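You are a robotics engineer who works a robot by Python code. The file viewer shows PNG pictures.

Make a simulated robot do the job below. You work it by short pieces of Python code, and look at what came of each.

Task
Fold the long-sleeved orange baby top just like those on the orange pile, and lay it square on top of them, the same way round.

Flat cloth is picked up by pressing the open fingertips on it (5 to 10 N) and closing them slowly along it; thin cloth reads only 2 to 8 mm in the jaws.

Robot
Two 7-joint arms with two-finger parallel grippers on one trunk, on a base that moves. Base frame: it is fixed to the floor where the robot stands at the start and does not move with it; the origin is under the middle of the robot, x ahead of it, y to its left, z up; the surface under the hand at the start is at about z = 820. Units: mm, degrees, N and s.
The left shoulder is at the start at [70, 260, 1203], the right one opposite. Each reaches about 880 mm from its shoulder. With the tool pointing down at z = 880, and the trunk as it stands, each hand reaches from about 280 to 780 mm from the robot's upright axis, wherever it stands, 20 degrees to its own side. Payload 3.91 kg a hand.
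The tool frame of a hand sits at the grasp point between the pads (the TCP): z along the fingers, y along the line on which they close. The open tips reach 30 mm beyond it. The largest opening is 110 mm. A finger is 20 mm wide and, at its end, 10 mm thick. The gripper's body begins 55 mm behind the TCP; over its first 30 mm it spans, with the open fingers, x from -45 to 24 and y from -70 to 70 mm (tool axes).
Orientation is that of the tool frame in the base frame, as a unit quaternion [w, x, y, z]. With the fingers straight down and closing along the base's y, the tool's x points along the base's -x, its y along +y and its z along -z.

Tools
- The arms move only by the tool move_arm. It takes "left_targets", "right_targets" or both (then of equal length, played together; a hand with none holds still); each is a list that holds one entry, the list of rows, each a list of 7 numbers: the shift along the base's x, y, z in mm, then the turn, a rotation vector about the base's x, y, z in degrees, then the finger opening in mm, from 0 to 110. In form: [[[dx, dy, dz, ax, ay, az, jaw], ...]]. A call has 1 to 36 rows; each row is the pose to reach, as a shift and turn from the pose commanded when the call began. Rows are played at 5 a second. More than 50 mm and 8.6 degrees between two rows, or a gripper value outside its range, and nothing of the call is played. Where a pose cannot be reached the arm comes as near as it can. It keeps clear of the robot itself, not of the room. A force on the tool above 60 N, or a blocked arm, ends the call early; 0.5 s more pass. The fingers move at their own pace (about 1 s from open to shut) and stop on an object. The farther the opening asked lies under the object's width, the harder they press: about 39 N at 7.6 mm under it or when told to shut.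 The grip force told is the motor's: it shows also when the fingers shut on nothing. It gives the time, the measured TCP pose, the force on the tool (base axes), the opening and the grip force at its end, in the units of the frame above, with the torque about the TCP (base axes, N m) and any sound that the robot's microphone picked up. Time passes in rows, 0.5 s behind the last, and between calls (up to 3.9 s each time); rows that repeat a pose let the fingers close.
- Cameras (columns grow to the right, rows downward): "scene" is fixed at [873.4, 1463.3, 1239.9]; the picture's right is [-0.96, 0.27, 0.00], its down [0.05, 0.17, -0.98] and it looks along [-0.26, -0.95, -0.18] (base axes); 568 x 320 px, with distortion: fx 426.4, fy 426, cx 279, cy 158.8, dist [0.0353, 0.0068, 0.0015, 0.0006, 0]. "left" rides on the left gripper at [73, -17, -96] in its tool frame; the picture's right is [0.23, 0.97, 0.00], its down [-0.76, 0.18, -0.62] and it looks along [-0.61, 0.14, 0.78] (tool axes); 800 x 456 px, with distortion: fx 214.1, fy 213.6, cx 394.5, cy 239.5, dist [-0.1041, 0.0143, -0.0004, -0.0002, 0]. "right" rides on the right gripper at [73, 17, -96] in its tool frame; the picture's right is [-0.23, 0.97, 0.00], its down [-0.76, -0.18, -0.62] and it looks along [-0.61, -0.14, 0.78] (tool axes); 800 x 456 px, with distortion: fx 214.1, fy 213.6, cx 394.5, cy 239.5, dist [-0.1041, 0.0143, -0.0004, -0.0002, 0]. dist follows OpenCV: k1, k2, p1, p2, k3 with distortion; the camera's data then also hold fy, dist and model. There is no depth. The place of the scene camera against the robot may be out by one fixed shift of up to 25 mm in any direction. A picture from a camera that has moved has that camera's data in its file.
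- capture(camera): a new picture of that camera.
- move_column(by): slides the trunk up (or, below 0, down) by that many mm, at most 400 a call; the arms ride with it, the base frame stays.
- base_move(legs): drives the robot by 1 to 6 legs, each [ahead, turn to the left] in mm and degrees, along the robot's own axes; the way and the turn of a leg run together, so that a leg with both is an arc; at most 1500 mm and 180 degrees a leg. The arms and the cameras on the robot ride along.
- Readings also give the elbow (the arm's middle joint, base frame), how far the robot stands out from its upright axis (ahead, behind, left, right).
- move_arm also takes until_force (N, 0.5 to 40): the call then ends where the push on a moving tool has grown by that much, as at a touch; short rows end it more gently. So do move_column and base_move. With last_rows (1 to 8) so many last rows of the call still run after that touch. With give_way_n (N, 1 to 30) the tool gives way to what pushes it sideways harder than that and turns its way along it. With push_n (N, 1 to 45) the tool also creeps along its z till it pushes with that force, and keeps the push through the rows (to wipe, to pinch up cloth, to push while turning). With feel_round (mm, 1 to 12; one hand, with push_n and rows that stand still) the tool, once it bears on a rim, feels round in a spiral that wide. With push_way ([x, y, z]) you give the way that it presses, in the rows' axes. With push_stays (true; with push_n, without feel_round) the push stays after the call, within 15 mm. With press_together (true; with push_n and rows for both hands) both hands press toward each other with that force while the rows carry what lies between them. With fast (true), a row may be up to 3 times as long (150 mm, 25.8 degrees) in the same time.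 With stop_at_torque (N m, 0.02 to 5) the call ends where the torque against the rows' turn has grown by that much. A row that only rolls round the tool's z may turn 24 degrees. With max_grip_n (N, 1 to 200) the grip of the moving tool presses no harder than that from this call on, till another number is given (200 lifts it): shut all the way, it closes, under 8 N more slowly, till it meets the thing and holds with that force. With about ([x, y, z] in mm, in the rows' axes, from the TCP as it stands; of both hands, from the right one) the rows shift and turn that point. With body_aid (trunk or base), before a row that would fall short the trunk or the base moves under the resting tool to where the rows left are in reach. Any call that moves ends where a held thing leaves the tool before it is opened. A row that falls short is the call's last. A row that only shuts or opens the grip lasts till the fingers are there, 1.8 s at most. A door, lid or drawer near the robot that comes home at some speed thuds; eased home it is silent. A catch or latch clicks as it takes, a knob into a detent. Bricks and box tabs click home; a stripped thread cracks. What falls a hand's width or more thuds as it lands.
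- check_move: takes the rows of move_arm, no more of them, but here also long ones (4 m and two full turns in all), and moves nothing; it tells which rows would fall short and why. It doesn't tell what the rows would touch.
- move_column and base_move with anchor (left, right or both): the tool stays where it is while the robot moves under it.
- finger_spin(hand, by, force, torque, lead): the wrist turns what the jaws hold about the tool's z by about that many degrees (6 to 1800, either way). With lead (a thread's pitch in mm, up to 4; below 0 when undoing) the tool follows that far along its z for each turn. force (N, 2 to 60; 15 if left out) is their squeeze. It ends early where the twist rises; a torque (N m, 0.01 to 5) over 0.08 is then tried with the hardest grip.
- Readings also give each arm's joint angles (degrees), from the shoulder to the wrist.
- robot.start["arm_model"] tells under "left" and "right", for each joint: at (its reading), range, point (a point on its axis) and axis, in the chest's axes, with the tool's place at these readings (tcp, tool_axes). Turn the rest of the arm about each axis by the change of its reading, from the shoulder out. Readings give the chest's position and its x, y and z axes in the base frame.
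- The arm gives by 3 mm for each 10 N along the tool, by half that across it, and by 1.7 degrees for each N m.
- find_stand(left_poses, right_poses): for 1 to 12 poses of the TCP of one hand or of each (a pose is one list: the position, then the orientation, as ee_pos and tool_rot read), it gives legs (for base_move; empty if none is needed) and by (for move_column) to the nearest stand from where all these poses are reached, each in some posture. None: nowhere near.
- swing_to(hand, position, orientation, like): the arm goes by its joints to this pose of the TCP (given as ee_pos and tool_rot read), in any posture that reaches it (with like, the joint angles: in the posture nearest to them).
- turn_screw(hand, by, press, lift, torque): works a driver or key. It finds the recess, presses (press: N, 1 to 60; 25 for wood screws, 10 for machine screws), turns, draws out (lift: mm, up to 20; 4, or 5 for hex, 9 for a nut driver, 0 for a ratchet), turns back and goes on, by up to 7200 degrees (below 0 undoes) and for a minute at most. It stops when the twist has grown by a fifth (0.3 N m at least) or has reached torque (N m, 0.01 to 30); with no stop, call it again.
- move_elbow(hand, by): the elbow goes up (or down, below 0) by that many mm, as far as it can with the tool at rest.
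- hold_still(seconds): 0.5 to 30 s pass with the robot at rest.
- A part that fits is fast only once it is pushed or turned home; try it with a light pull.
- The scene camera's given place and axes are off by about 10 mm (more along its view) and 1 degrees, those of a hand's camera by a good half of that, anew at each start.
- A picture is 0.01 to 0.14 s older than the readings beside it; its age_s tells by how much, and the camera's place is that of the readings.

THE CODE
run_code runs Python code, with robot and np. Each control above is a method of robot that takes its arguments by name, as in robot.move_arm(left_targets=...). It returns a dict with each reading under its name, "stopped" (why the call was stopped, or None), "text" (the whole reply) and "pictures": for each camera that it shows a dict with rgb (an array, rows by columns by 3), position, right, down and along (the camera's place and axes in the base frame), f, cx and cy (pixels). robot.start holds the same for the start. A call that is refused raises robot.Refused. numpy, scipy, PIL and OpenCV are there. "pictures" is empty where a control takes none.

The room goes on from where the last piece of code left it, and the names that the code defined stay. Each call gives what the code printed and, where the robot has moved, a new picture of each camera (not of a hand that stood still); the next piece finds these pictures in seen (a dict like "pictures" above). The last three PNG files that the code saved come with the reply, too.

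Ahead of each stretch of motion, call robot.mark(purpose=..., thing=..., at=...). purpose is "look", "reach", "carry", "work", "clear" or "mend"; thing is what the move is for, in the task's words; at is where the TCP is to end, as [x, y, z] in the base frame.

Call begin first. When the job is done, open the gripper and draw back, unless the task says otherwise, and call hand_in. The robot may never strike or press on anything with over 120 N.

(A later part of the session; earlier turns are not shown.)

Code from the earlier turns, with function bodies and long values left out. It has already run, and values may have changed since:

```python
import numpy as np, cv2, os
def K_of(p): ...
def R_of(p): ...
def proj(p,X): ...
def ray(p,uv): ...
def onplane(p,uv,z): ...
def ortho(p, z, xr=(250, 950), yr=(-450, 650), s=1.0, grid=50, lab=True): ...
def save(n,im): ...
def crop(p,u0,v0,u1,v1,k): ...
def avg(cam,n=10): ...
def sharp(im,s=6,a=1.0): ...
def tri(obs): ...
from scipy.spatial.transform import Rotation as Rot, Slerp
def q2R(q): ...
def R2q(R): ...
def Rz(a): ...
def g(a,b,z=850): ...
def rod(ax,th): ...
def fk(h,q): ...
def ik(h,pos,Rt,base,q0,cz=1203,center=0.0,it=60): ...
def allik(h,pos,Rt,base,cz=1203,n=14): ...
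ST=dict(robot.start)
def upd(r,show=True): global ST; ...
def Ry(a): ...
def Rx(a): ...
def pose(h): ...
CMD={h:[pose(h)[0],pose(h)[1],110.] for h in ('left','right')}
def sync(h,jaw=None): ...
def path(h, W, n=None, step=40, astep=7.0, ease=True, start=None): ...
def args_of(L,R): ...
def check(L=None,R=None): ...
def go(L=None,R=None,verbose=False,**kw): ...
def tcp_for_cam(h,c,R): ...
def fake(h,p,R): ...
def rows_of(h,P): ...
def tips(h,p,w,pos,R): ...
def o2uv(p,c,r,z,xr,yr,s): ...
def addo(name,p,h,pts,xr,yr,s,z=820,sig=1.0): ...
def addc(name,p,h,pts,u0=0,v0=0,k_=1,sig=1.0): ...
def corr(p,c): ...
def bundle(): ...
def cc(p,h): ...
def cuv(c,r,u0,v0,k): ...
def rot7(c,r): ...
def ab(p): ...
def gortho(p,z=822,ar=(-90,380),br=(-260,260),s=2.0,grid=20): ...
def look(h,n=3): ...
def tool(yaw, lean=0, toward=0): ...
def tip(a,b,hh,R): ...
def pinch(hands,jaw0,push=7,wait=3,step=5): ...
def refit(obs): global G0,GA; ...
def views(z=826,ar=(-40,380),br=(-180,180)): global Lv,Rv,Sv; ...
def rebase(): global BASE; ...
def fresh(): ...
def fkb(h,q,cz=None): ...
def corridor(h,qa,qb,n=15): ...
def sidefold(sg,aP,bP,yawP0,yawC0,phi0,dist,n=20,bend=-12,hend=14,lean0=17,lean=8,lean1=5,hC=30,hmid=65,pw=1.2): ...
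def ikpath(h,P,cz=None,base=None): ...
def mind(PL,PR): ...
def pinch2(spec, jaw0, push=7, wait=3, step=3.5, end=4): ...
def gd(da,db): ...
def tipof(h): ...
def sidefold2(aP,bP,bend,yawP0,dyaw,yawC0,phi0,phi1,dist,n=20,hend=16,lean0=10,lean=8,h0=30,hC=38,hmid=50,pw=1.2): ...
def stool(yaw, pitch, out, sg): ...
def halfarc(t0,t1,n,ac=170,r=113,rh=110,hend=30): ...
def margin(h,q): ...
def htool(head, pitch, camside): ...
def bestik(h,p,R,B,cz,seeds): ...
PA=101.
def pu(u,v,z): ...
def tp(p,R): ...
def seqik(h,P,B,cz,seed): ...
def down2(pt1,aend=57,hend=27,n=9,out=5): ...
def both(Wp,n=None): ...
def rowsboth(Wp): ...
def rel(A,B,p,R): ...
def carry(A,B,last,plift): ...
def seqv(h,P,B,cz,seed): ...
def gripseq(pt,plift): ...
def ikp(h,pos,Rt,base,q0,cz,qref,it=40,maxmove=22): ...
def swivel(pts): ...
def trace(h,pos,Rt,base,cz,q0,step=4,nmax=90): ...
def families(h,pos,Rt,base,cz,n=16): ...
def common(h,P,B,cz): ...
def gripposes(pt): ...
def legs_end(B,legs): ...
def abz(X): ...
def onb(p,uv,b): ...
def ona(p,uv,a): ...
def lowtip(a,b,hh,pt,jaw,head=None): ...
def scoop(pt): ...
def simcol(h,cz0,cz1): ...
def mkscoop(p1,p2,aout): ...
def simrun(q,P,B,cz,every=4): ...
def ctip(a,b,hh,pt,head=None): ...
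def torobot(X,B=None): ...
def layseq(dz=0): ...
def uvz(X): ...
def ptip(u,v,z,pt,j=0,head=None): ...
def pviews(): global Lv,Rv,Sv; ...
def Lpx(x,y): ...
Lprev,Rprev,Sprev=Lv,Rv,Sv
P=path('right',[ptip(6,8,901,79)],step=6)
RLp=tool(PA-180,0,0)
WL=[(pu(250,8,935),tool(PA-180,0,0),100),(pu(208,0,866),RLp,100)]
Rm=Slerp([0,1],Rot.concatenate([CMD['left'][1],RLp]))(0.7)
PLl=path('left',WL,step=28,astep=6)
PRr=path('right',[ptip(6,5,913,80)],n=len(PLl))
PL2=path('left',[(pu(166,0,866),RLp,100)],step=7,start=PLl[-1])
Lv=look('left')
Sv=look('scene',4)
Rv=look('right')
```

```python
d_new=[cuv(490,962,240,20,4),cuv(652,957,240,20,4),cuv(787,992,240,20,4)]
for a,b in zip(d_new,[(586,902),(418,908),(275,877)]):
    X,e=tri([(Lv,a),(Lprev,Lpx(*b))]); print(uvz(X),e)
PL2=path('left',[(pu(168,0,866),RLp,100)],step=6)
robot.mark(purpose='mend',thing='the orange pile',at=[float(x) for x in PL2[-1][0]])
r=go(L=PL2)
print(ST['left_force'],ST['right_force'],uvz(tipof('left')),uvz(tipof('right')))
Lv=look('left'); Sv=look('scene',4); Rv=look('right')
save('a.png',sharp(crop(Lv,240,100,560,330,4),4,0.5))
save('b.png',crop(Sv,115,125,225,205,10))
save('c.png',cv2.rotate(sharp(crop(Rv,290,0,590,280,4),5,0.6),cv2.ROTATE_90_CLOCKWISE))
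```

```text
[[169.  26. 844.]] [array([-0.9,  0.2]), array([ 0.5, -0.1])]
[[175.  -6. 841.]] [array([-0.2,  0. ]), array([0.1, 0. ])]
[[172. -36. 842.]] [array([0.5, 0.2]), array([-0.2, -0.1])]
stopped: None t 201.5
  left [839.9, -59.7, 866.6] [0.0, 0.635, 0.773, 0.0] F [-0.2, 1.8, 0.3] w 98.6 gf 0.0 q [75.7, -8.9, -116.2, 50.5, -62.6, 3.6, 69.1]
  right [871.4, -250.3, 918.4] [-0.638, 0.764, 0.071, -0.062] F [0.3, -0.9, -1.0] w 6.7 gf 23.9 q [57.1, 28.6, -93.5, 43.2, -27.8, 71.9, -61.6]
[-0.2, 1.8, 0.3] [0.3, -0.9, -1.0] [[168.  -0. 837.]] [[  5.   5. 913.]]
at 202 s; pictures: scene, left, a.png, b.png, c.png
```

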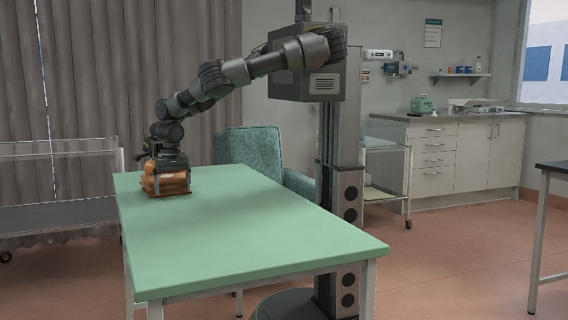

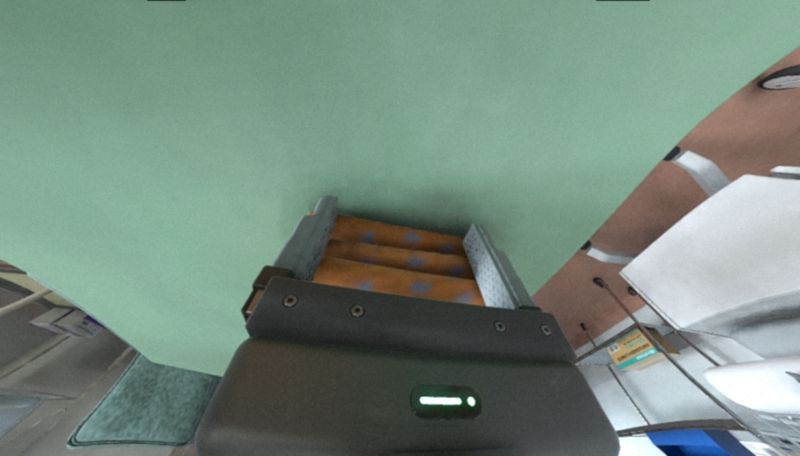

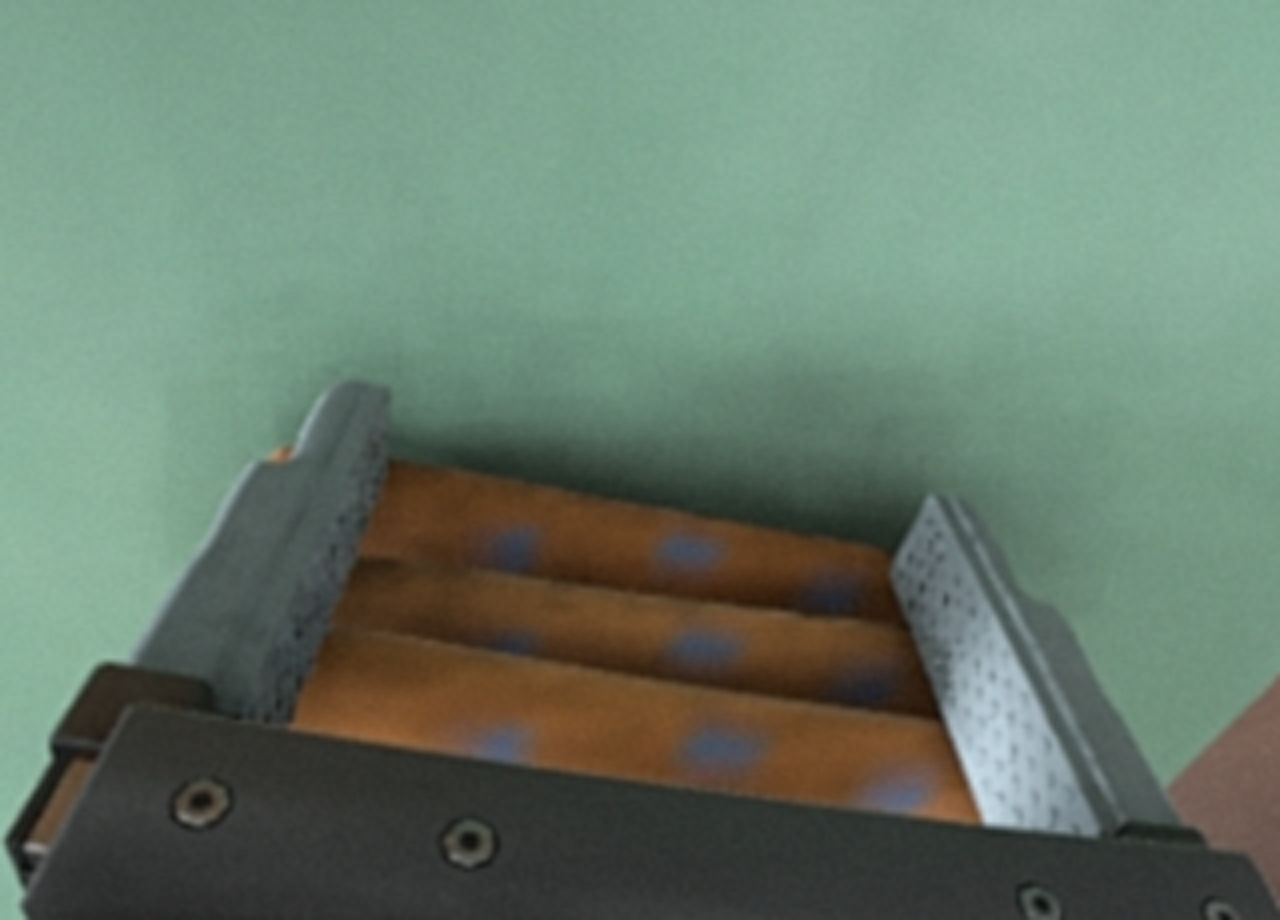

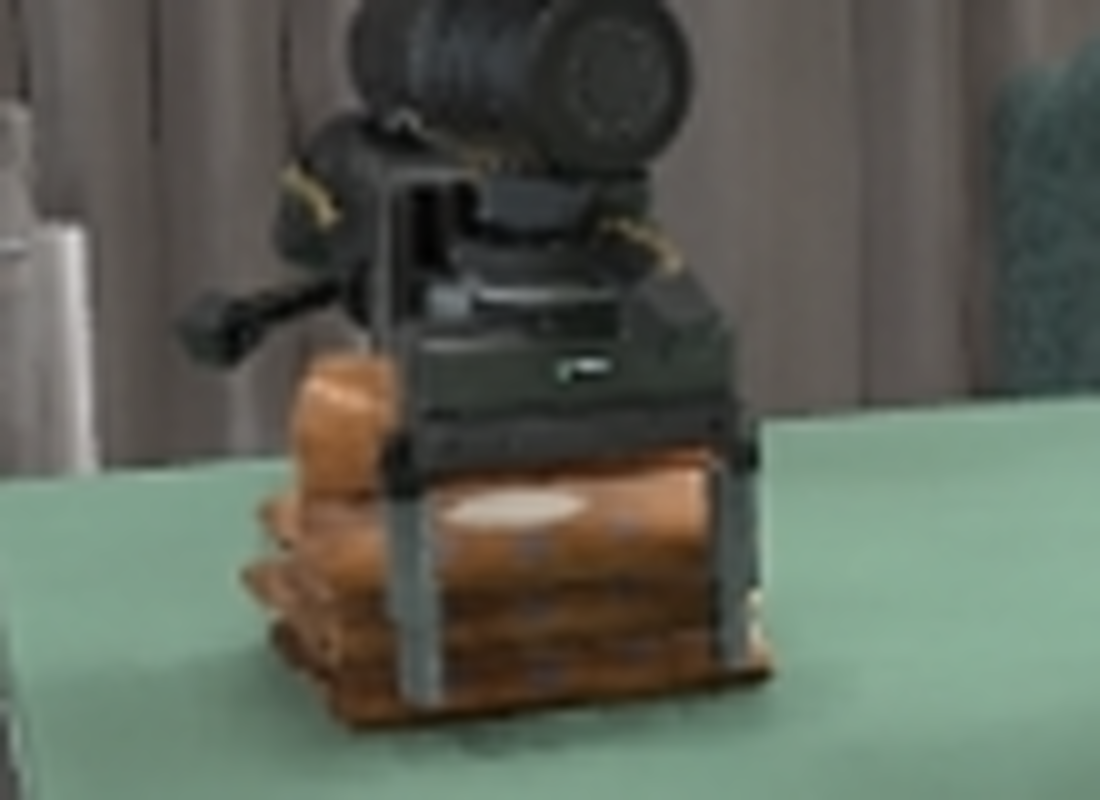

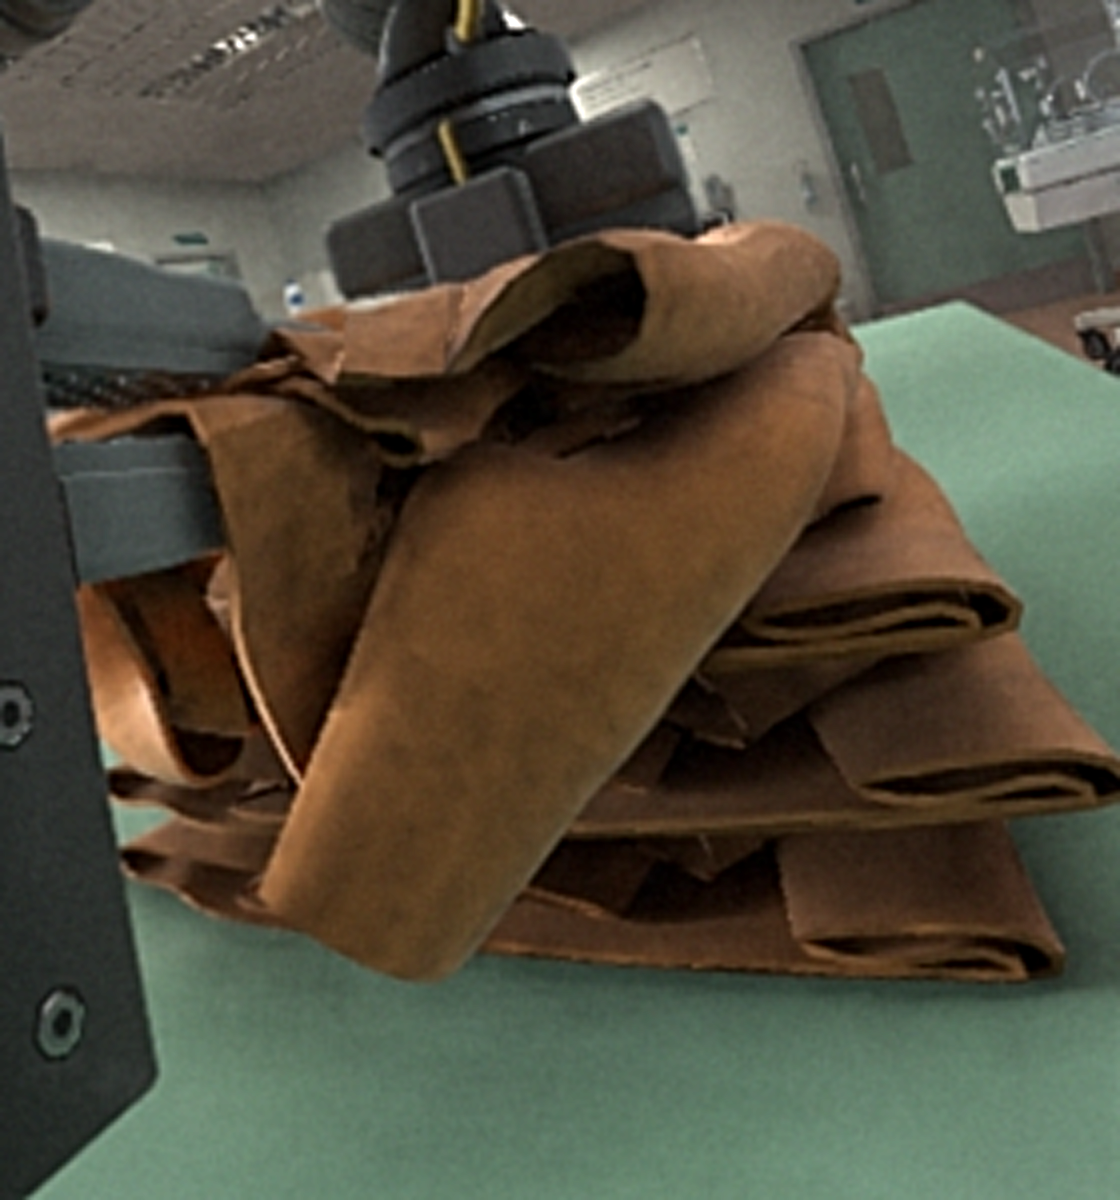

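```python
def ltip(u,v,z,pt,j=0,head=None,cs=-1):
    R=htool(PA-180 if head is None else head,pt,cs); return (tp(pu(u,v,z),R),R,j)
for cs in (-1,1):
    e=ltip(180,0,950,65,70,cs=cs)
    Sl=Slerp([0,1],Rot.concatenate([RLp,e[1]]))
    W=[(pu(195,0,885),Sl(0.04),100),(pu(225,0,935),Sl(0.45),85),e]
    PLl=path('left',W,step=25,astep=7.5)
    print(cs,len(PLl),np.degrees((e[1]*RLp.inv()).magnitude()))
    ext=path('left',[ltip(60,0,935,65,70,cs=cs),ltip(60,0,914,60,0,cs=cs),ltip(130,0,914,60,0,cs=cs)],start=PLl[-1],step=40)
    check(L=PLl+ext)
```

```text
-1 20 106.77959649277089
every row is in reach
1 20 106.7795964927709
every row is in reach
at 202 s; pictures: scene
```

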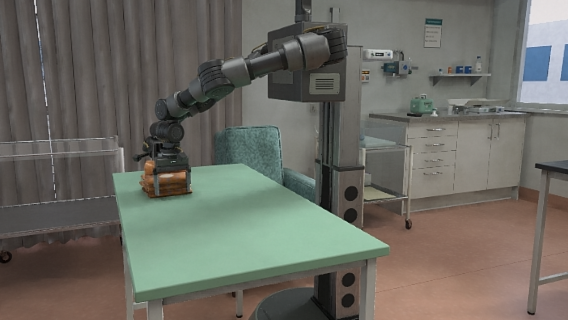

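```python
def gpts(p,R,j):
    pts=[]
    for s in (-1,1):
        for x in (-10,10):
            pts+= [(x,s*j/2,30),(x,s*(j/2+10),30),(x,s*(j/2+17),8),(x,s*(j/2+20),-55)]
        for x in (-45,24):
            for yy in (0,25,50,70): pts+=[(x,s*yy,-55),(x,s*yy,-85),(x,s*yy,-120)]
    pts+=[(95,-17,-96),(73,-40,-96),(73,5,-96),(73,-17,-75)]
    return p+R.apply(np.array(pts,float))
def clr(P,top=893,u1=158):
    out=[]
    for p,R,j in P:
        U=uvz(gpts(p,R,j))
        dx=np.maximum(np.maximum(U[:,0]-u1,-U[:,0]),0); dy=np.maximum(np.abs(U[:,1])-83,0); dz=np.maximum(U[:,2]-top,0)
        out.append((int(np.sqrt(dx**2+dy**2+dz**2).min()),int(U[:,2].min()-819)))
    return out
for cs in (-1,1):
    e=ltip(180,0,950,65,70,cs=cs)
    Sl=Slerp([0,1],Rot.concatenate([RLp,e[1]]))
    W=[(pu(195,0,885),Sl(0.04),100),(pu(225,0,935),Sl(0.45),85),e]
    PLl=path('left',W,step=25,astep=7.5)
    ext=path('left',[ltip(60,0,935,65,70,cs=cs),ltip(60,0,914,60,0,cs=cs),ltip(130,0,914,60,0,cs=cs)],start=PLl[-1],step=40)
    print(cs,clr(PLl),clr(ext))
    print(np.round(ikpath('left',PLl)[1]),np.round(ikpath('left',PLl+ext)[1]))
print([ (j['range']) for j in robot.start['arm_model']['left']['joints']] if 'joints' in robot.start['arm_model']['left'] else robot.start['arm_model']['left'].keys())
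```

```text
-1 [(2, 19), (10, 23), (20, 31), (24, 37), (25, 43), (25, 49), (28, 54), (35, 58), (42, 62), (48, 64), (54, 67), (61, 71), (62, 74), (60, 78), (57, 81), (54, 84), (50, 87), (47, 89), (44, 90), (44, 90)] [(28, 90), (14, 88), (10, 84), (4, 78), (8, 77), (12, 77), (12, 77), (12, 77)]
[ 48  29 -64  81 -42  15 128] [ 49  21 -68  74 -41  10 127]
1 [(2, 19), (10, 23), (20, 31), (24, 37), (25, 43), (25, 49), (28, 54), (35, 58), (42, 62), (48, 64), (54, 67), (61, 71), (62, 74), (60, 78), (57, 81), (54, 84), (50, 87), (47, 89), (44, 90), (44, 90)] [(28, 90), (14, 88), (10, 84), (4, 78), (8, 77), (12, 77), (12, 77), (12, 77)]
[  74   29 -120   84    7   21  -23] [  73   20 -121   78    5   17  -21]
dict_keys(['at', 'range', 'point', 'axis', 'slides', 'tcp', 'tool_axes'])
at 202 s; pictures: none, as the robot has not moved
```

```python
cs=-1
e=ltip(180,0,950,65,70,cs=cs)
Sl=Slerp([0,1],Rot.concatenate([RLp,e[1]]))
W=[(pu(195,0,885),Sl(0.04),100),(pu(225,0,935),Sl(0.45),85),e]
PLl=path('left',W,step=25,astep=7.5)
PRr=path('right',[ptip(-6,4,924,84),ptip(-15,3,945,90)],n=len(PLl))
check(L=PLl,R=PRr)
robot.mark(purpose='reach',thing='the fold of the orange baby top',at=[float(x) for x in PLl[-1][0]])
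r=go(L=PLl,R=PRr)
print(ST['left_force'],ST['right_force'],uvz(tipof('left')),uvz(tipof('right')))
def views2():
    global Lv,Rv,Sv
    Lv=look('left'); Sv=look('scene',4); Rv=look('right')
    save('a.png',cv2.rotate(sharp(crop(Lv,290,0,590,280,4),5,0.6),cv2.ROTATE_90_CLOCKWISE))
    save('b.png',crop(Sv,115,125,225,205,10))
    save('c.png',cv2.rotate(sharp(crop(Rv,290,0,590,280,4),5,0.6),cv2.ROTATE_90_CLOCKWISE))
views2()
```

```text
every row is in reach
stopped: None t 206.0
  left [832.3, -22.6, 962.9] [0.05, -0.08, 0.84, -0.534] F [1.0, -0.3, -0.6] w 70.5 gf 0.0 q [48.4, 29.4, -65.3, 80.8, -41.4, 15.3, 128.4]
  right [877.7, -270.2, 945.0] [-0.703, 0.704, 0.068, -0.066] F [0.0, -0.2, -2.2] w 6.7 gf 24.4 q [55.7, 27.5, -91.3, 36.2, -24.6, 85.2, -59.5]
[1.0, -0.3, -0.6] [0.0, -0.2, -2.2] [[179.   0. 950.]] [[-15.   3. 945.]]
at 207 s; pictures: scene, right, left, a.png, b.png, c.png
```

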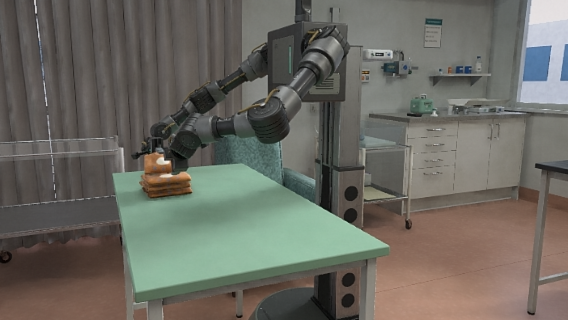

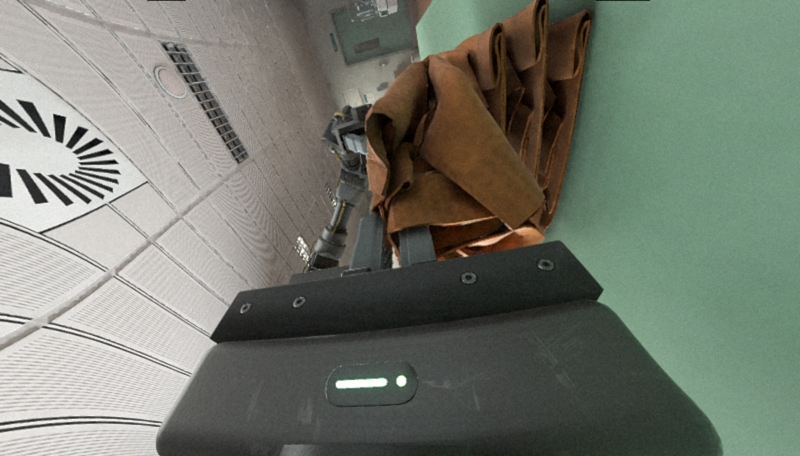

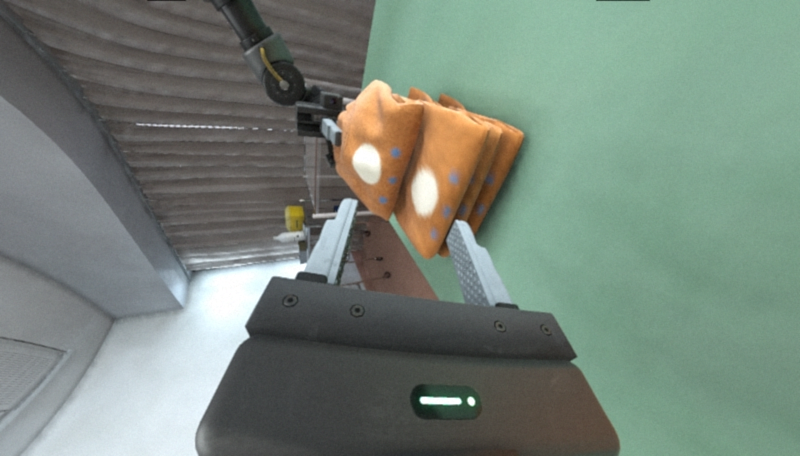

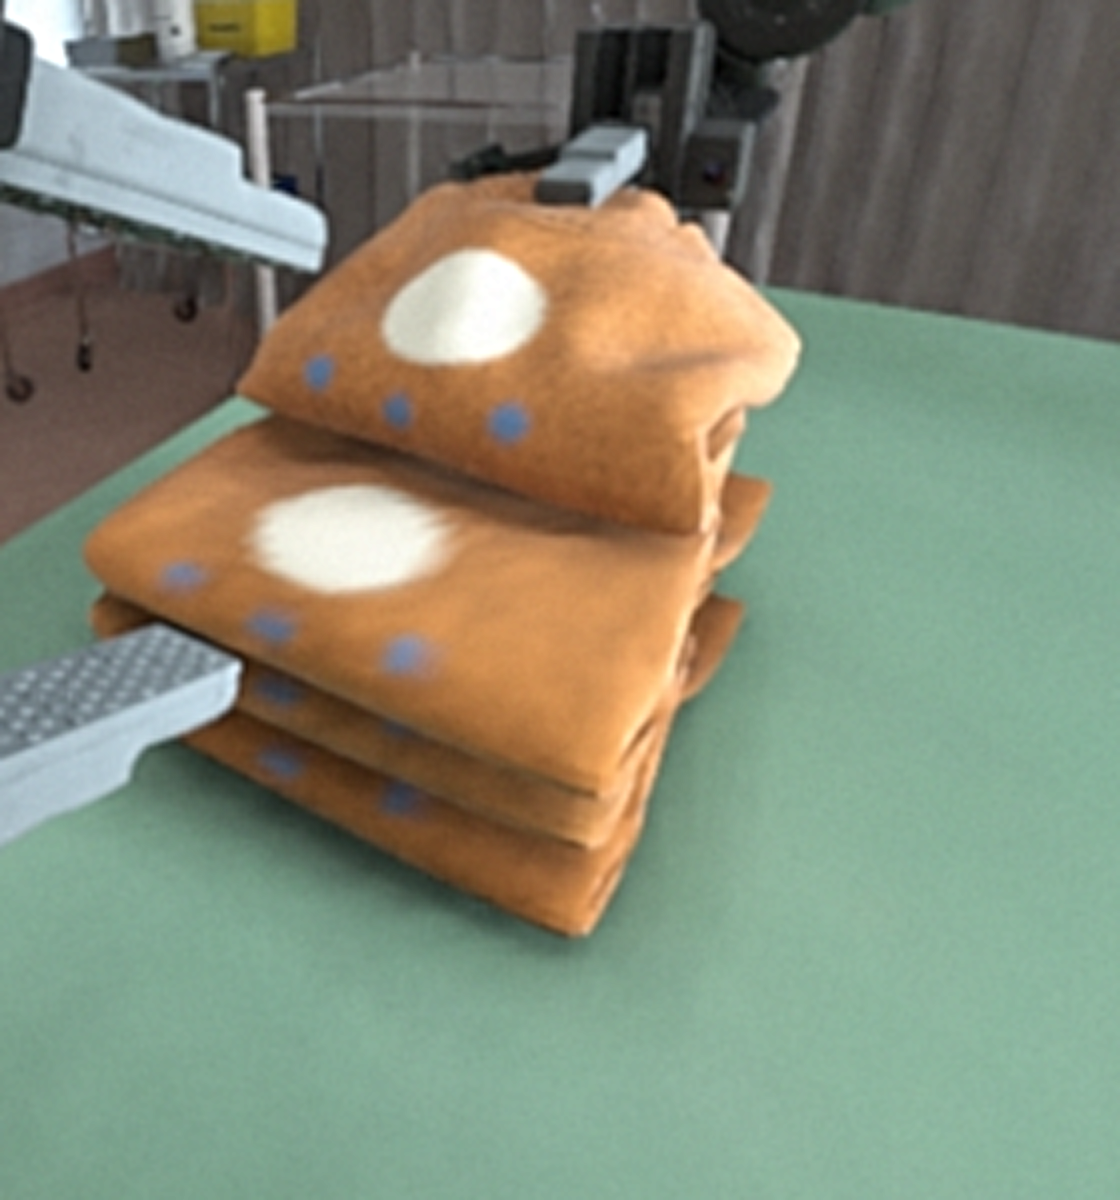

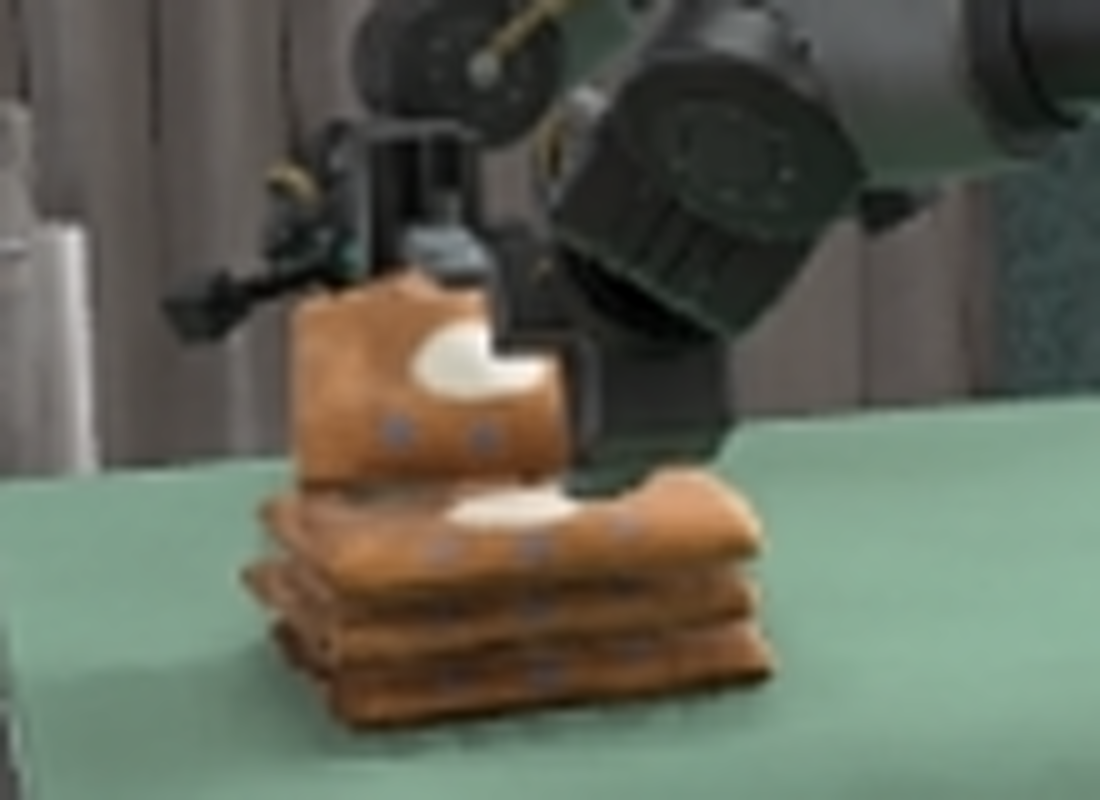

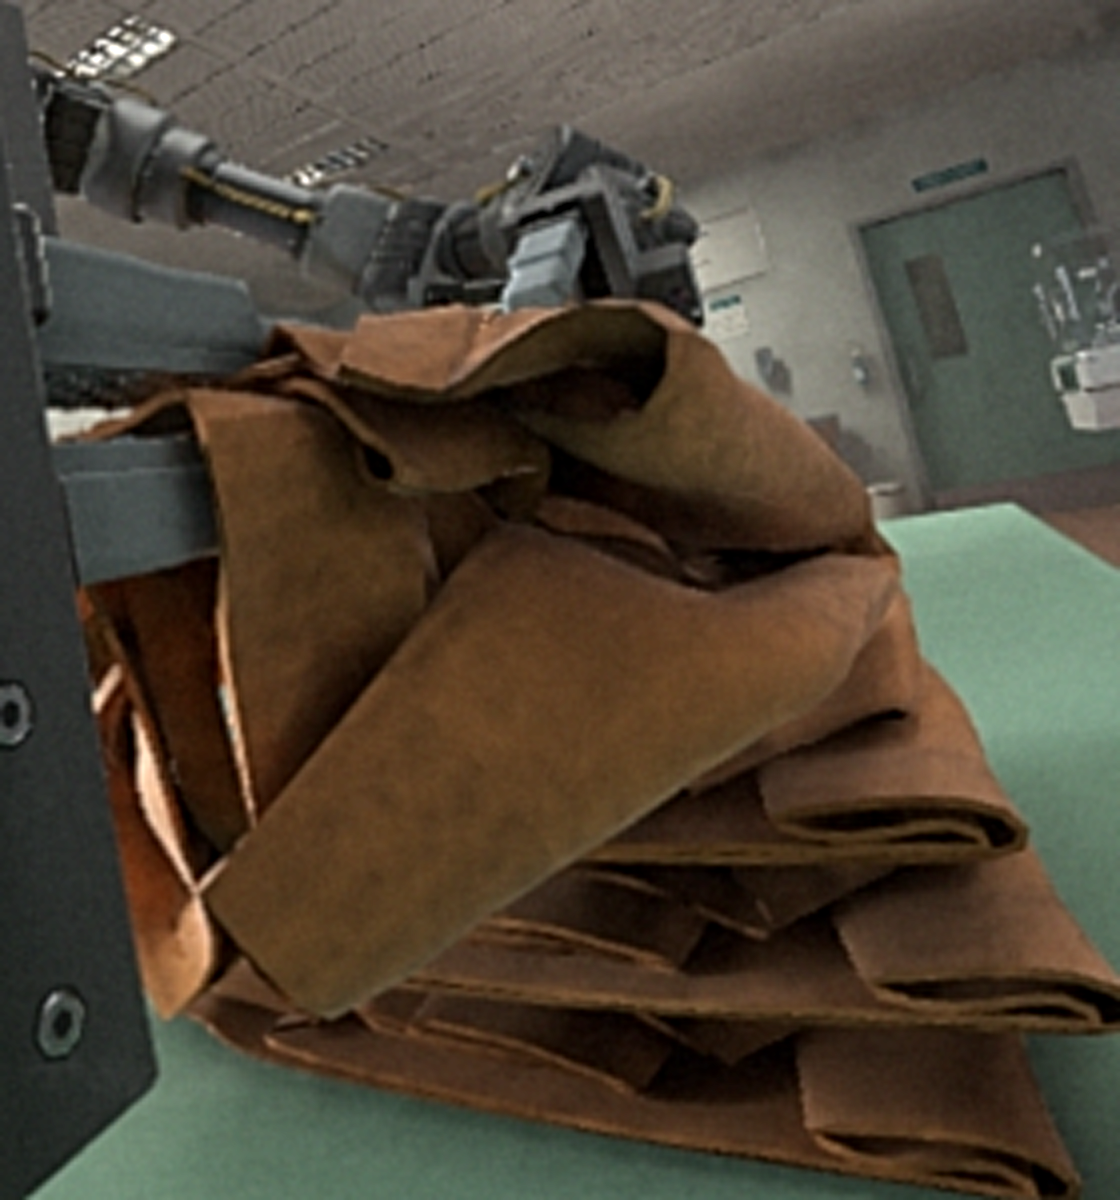

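```python
def A2(x,y): return (290+y/4-.5, 280-x/4-.5)   # rotated 90cw crop -> pixel
def B2(x,y): return cuv(x,y,115,125,10)
for nm,a,b in (('dot far',(319,372),(398,433)),('dot mid',(398,411),(486,437)),('far corner',(238,395),(300,478)),
               ('pile dot far',(181,575),(441,548)),('pile dot mid',(271,626),(534,546)),('pile dot near',(405,654),(624,524)),('pile patch',(350,538),(515,507))):
    X,e=tri([(Lv,A2(*a)),(Sv,B2(*b))]); print(nm,uvz(X),e)
print(uvz(Lv['position']),uvz(Rv['position']))
for z in (888,892,896,900):
    print(z,uvz(onplane(Lv,[A2(705,532),A2(470,475),A2(238,395)],z)).tolist())
X,e=tri([(Lv,A2(238,395)),(Rv,A2(895,565))]); print('far corner L/R',uvz(X),e)
X,e=tri([(Lv,A2(437,185)),(Rv,A2(660,320))]); print('far shoulder L/R',uvz(X),e)
print('pile corners',uvz(onplane(Lv,[A2(597,795),A2(85,548)],876)).tolist(), uvz(onplane(Lv,[A2(768,483)],872)).tolist(), uvz(onplane(Rv,[A2(1028,840)],872)).tolist())
```

```text
dot far [[ 69. -44. 912.]] [array([ 1.2, -0.3]), array([-0.2, -0.3])]
dot mid [[ 76. -13. 909.]] [array([ 1.1, -0.3]), array([-0.2, -0.3])]
far corner [[ 66. -78. 896.]] [array([ 0.1, -0. ]), array([-0.,  0.])]
pile dot far [[145. -44. 883.]] [array([ 0.4, -0.1]), array([-0.1, -0.1])]
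pile dot mid [[148. -12. 882.]] [array([ 0.8, -0.3]), array([-0.2, -0.1])]
pile dot near [[143.  21. 885.]] [array([ 0.6, -0.3]), array([-0.1, -0.1])]
pile patch [[112. -10. 888.]] [array([0., 0.]), array([-0.,  0.])]
[[ 286.   82. 1029.]] [[-145.  -65.  929.]]
888 [[63.0, 71.0, 888.0], [65.0, 6.0, 888.0], [52.0, -88.0, 888.0]]
892 [[69.0, 71.0, 892.0], [72.0, 8.0, 892.0], [59.0, -84.0, 892.0]]
896 [[76.0, 71.0, 896.0], [78.0, 10.0, 896.0], [66.0, -79.0, 896.0]]
900 [[82.0, 72.0, 900.0], [84.0, 12.0, 900.0], [72.0, -74.0, 900.0]]
far corner L/R [[ 68. -76. 898.]] [array([ 0.2, -0.2]), array([-0.3, -0.2])]
far shoulder L/R [[-55. -57. 943.]] [array([ 1. , -0.3]), array([-4.8, -0.6])]
pile corners [[151.0, 68.0, 876.0], [143.0, -85.0, 876.0]] [[-0.0, 82.0, 872.0]] [[-5.0, -81.0, 872.0]]
at 207 s; pictures: none, as the robot has not moved
```

```python
for pt_,u_,z_,j_ in ((78,130,945,70),(78,70,945,70),(75,65,945,70),(70,60,943,70),(70,70,916,8),(65,62,916,8),(60,58,914,8)):
    e=ltip(u_,-4,z_,pt_,j_); U=uvz(gpts(*e)); print(pt_,u_,z_,clr([e]),'lower pad tip',uvz(e[0]+e[1].apply([0,j_/2,30])).tolist(),'upper',uvz(e[0]+e[1].apply([0,-j_/2,30])).tolist())
PRr=path('right',[ptip(-12,3,975,97),ptip(18,3,995,100)],step=14)
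PLl=path('left',[ltip(140,-4,946,78,70)],n=len(PRr))
print(len(PRr),clr(PLl)); check(L=PLl,R=PRr)
print('wrist z',[np.round(p[0]+p[1].apply([0,0,-300]))[2] for p in PRr])
```

```text
78 130 945 [(7, 75)] lower pad tip [[137.0, -4.0, 911.0]] upper [[123.0, -4.0, 979.0]]
78 70 945 [(6, 75)] lower pad tip [[77.0, -4.0, 911.0]] upper [[63.0, -4.0, 979.0]]
75 65 945 [(7, 80)] lower pad tip [[74.0, -4.0, 911.0]] upper [[56.0, -4.0, 979.0]]
70 60 943 [(8, 82)] lower pad tip [[72.0, -4.0, 910.0]] upper [[48.0, -4.0, 976.0]]
70 70 916 [(10, 60)] lower pad tip [[71.0, -4.0, 912.0]] upper [[69.0, -4.0, 920.0]]
65 62 916 [(10, 69)] lower pad tip [[64.0, -4.0, 912.0]] upper [[60.0, -4.0, 920.0]]
60 58 914 [(9, 77)] lower pad tip [[60.0, -4.0, 911.0]] upper [[56.0, -4.0, 917.0]]
7 [(41, 90), (32, 88), (24, 87), (16, 86), (10, 82), (9, 78), (9, 76)]
every row is in reach
wrist z [np.float64(944.0), np.float64(941.0), np.float64(936.0), np.float64(937.0), np.float64(938.0), np.float64(938.0), np.float64(938.0)]
at 208 s; pictures: scene
```

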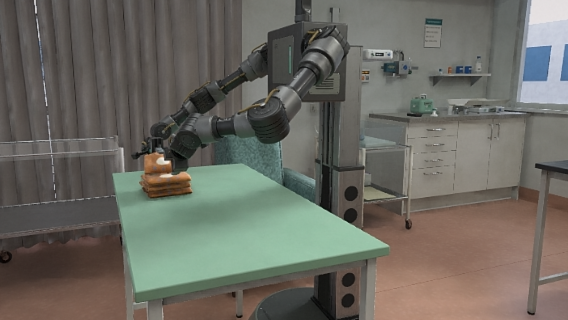

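```python
robot.mark(purpose='reach',thing='the fold of the orange baby top',at=[float(x) for x in PLl[-1][0]])
r=go(L=PLl,R=PRr)
print(ST['left_force'],ST['right_force'],uvz(tipof('left')),uvz(tipof('right')))
views2()
```

```text
stopped: None t 210.5
  left [843.4, -58.5, 952.7] [0.058, -0.075, 0.774, -0.627] F [1.0, -0.3, -0.4] w 70.5 gf 0.1 q [44.1, 23.0, -63.4, 70.0, -35.1, 27.5, 122.0]
  right [871.3, -237.7, 989.5] [0.762, -0.641, -0.061, 0.072] F [-0.1, -0.4, -1.8] w 6.7 gf 24.8 q [52.7, 28.9, -79.6, 45.5, -27.8, 82.7, -58.3]
[1.0, -0.3, -0.4] [-0.1, -0.4, -1.8] [[140.  -4. 946.]] [[ 17.   3. 995.]]
at 211 s; pictures: scene, right, left, a.png, b.png, c.png
```

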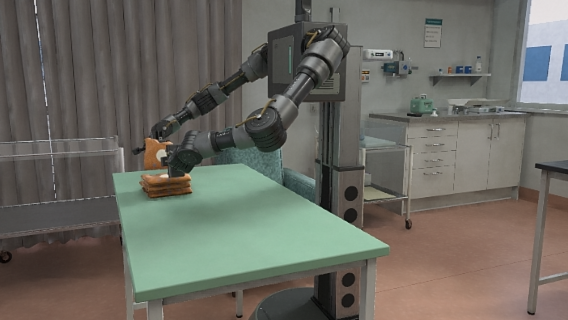

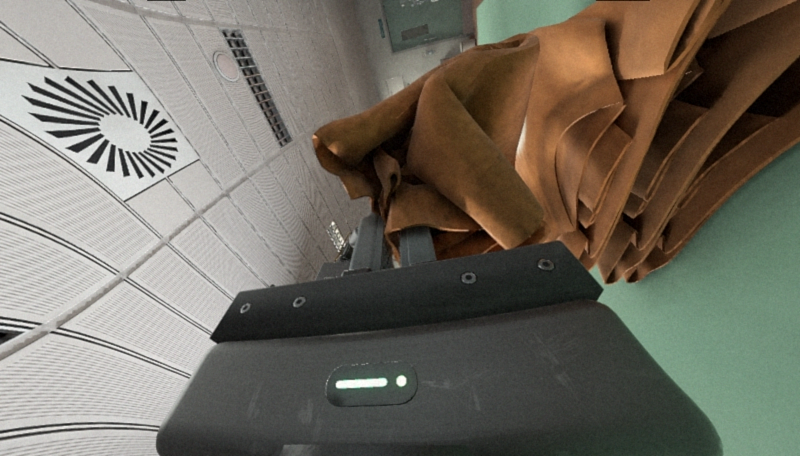

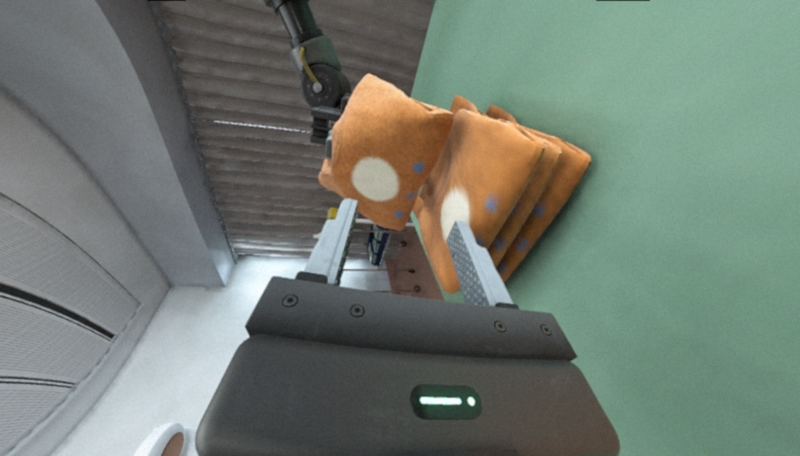

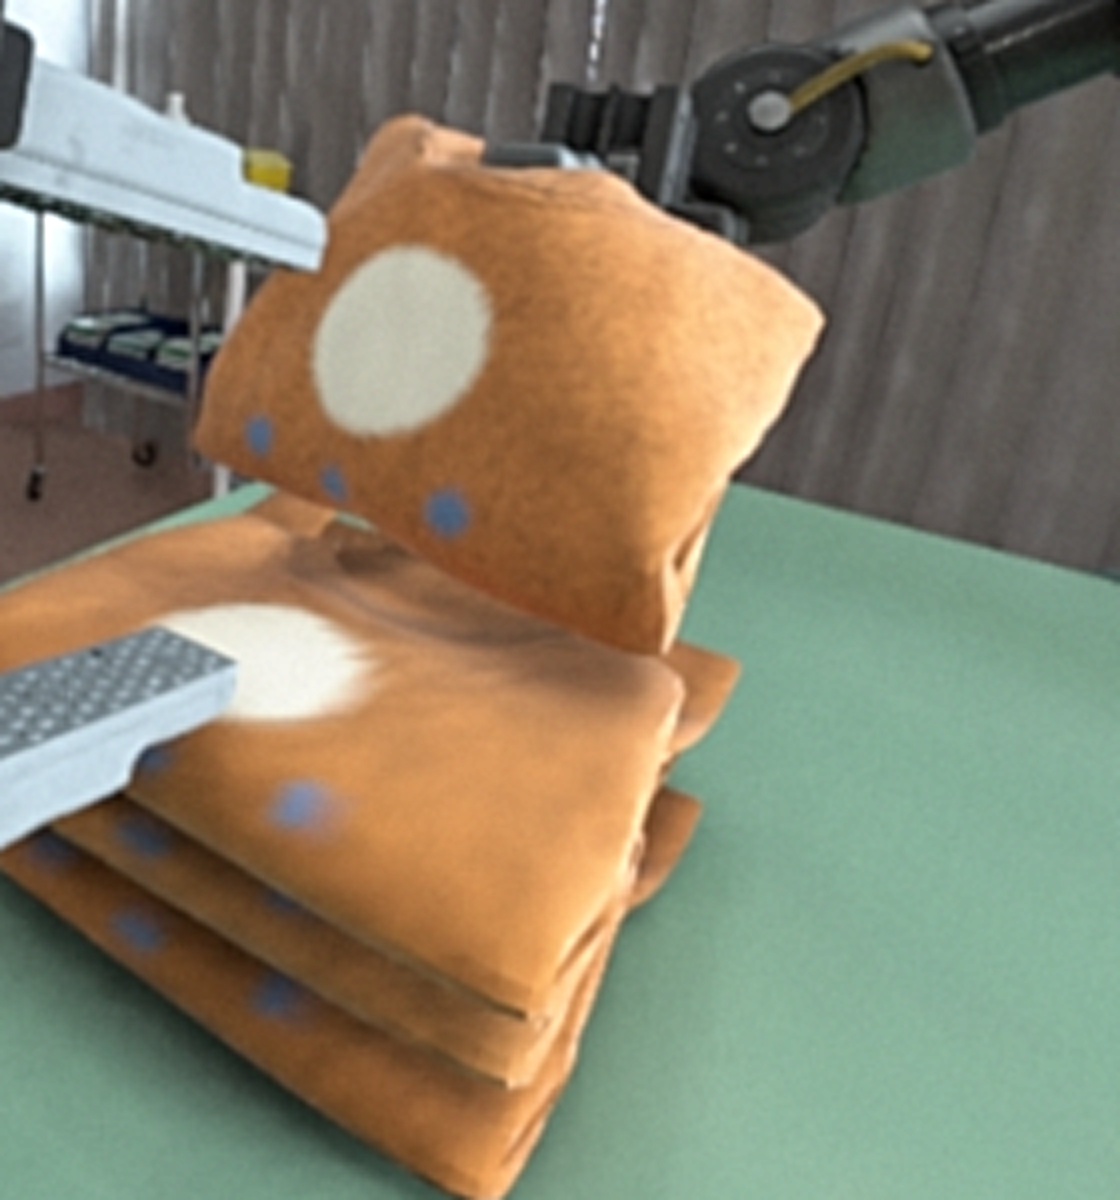

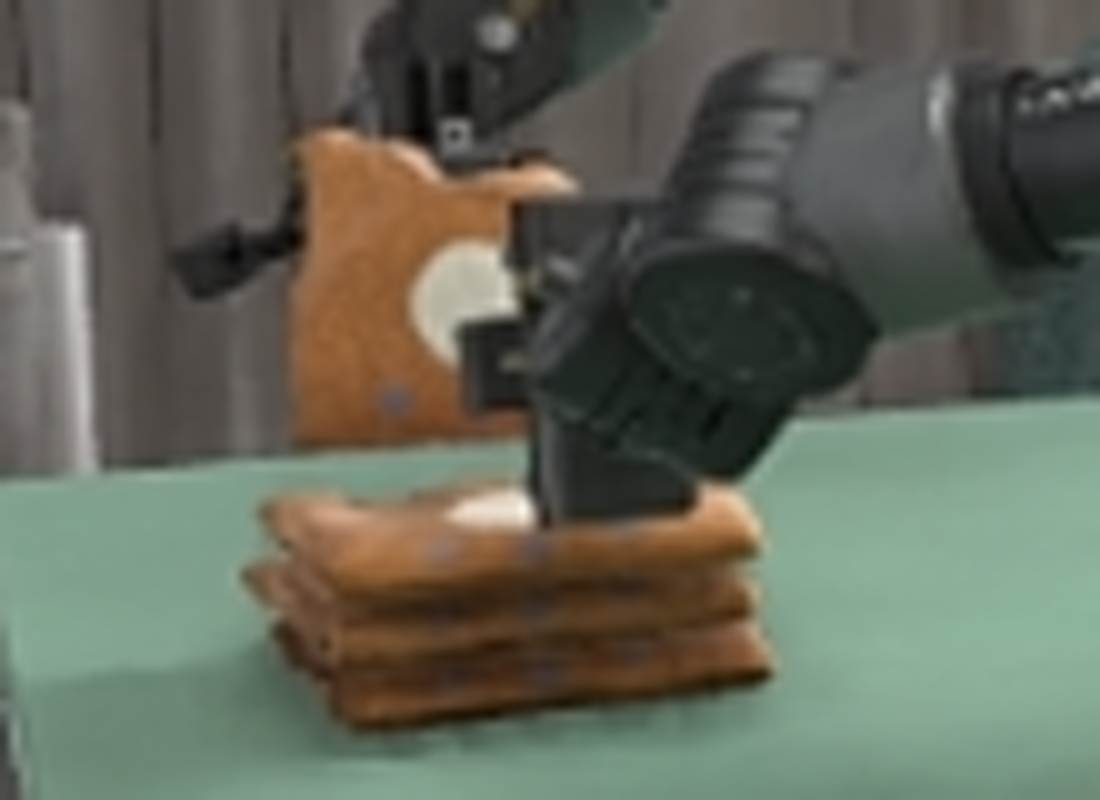

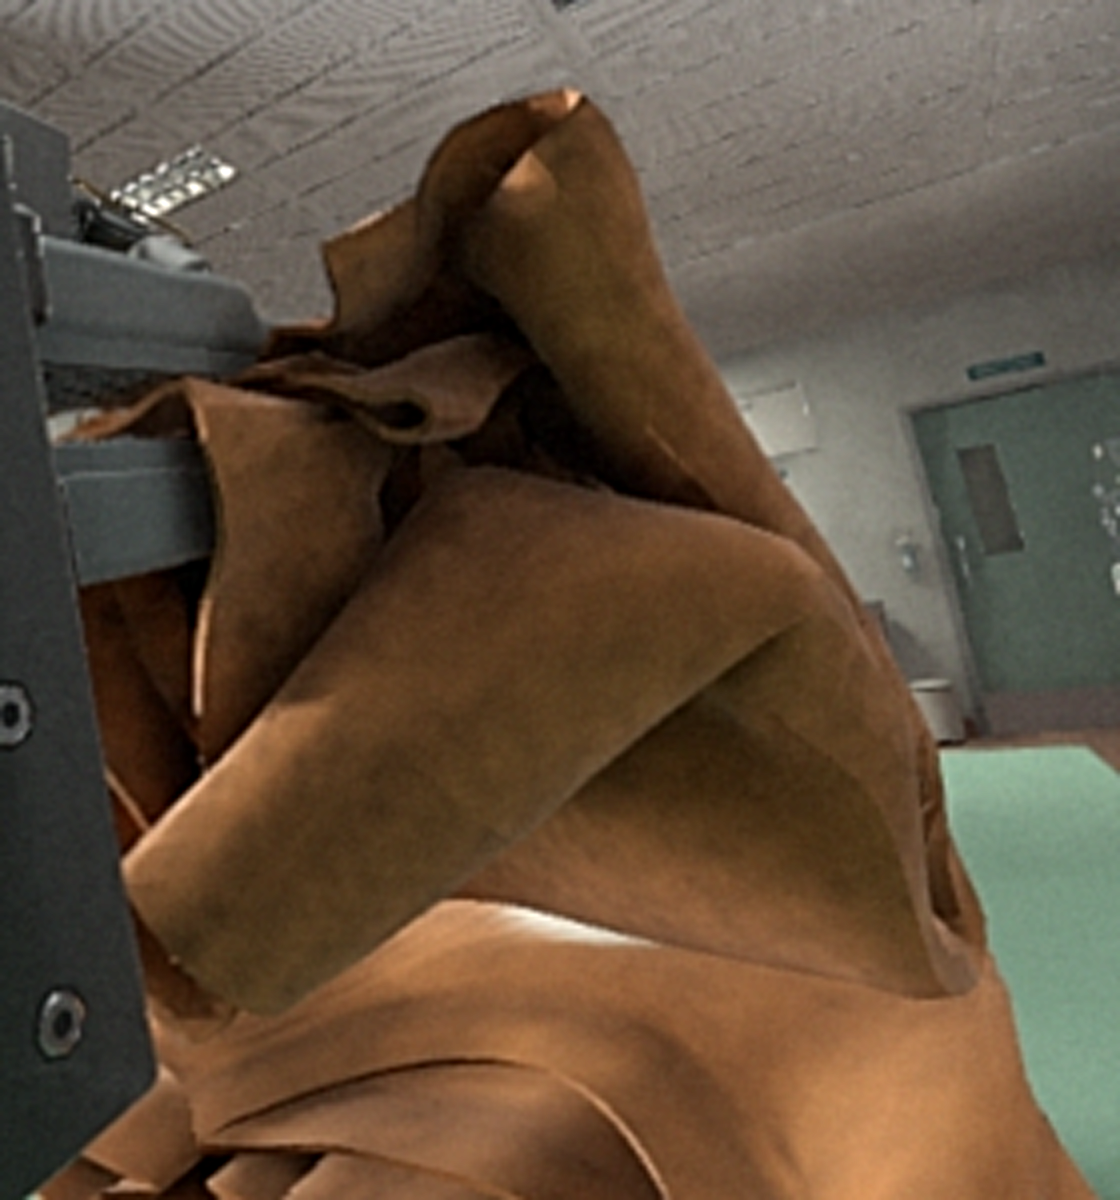

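```python
for nm,a,b in (('dot far',(259,436),(394,401)),('far corner',(200,450),(298,443))):
    X,e=tri([(Lv,A2(*a)),(Sv,B2(*b))]); print(nm,uvz(X),e)
X,e=tri([(Lv,A2(198,445)),(Rv,A2(968,985))]); print('far corner L/R',uvz(X),e)
X,e=tri([(Lv,A2(410,117)),(Rv,A2(575,92))]); print('far shoulder L/R',uvz(X),e)
def onv(p,uv,v):
    D=ray(p,[uv])[0]; o=np.array(p['position']); n=pu(0,1,0)-pu(0,0,0); t=(v-(o-pu(0,0,0))@n)/(D@n); return uvz(o+t*D)[0].tolist()
print('dots',onv(Lv,A2(259,436),-44),onv(Lv,A2(334,483),-13),onv(Lv,A2(448,511),20))
print('near corner',onv(Lv,A2(660,652),70),onv(Lv,A2(660,652),66),'patch',onv(Lv,A2(402,340),-10))
def pxl(u,v,z):
    q=proj(Lv,pu(u,v,z))[0]; return (round((280-q[1]-.5)*4),round((q[0]+.5-290)*4))
for p in ((80,-4,915),(70,-4,905),(60,-4,905),(70,-4,911)): print(p,pxl(*p))
```

```text
dot far [[ 64. -43. 923.]] [array([1.2, 0. ]), array([-0.1, -0.3])]
far corner [[ 47. -76. 907.]] [array([0.9, 0. ]), array([-0.1, -0.3])]
far corner L/R [[ 47. -74. 907.]] [array([ 2. , -1.7]), array([-4.8, -4.3])]
far shoulder L/R [[ -19.  -50. 1014.]] [array([1.2, 3.2]), array([-1.4, 10. ])]
dots [63.0, -44.0, 924.0] [76.0, -13.0, 922.0] [85.0, 20.0, 927.0]
near corner [127.0, 70.0, 932.0] [57.0, 66.0, 897.0] patch [52.0, -10.0, 956.0]
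(80, -4, 915) (355, 524)
(70, -4, 905) (369, 548)
(60, -4, 905) (385, 536)
(70, -4, 911) (372, 527)
at 211 s; pictures: none, as the robot has not moved
```

```python
def llow(u,v,z,pt,j,head=None):
    R=htool(PA-180 if head is None else head,pt,-1); return (pu(u,v,z)-R.apply([0,j/2,30]),R,j)
PRr=path('right',[ptip(25,3,1005,100),ptip(44,3,1007,100)],n=8)
PLl=path('left',[llow(125,-4,913,84,80),llow(85,-4,913,85,80)],n=8)
print(clr(PLl)); check(L=PLl,R=PRr)
robot.mark(purpose='reach',thing='the fold of the orange baby top',at=[float(x) for x in PLl[-1][0]])
r=go(L=PLl,R=PRr)
print(ST['left_force'],ST['right_force'],uvz(tipof('left')),uvz(tipof('right')))
views2()
```

```text
[(9, 76), (9, 75), (6, 74), (5, 73), (5, 73), (5, 72), (5, 72), (5, 72)]
every row is in reach
stopped: None t 213.2
  left [854.5, -115.5, 956.1] [0.064, -0.069, 0.736, -0.67] F [0.8, -0.2, -0.5] w 80.6 gf 0.1 q [43.5, 14.7, -62.9, 61.8, -32.1, 31.8, 119.0]
  right [865.7, -212.5, 1001.7] [0.762, -0.641, -0.061, 0.073] F [0.1, 0.0, -1.8] w 6.7 gf 24.8 q [51.6, 29.4, -75.5, 51.9, -29.3, 76.4, -57.7]
[0.8, -0.2, -0.5] [0.1, 0.0, -1.8] [[ 81.  -4. 953.]] [[  43.    4. 1007.]]
at 214 s; pictures: scene, right, left, a.png, b.png, c.png
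```

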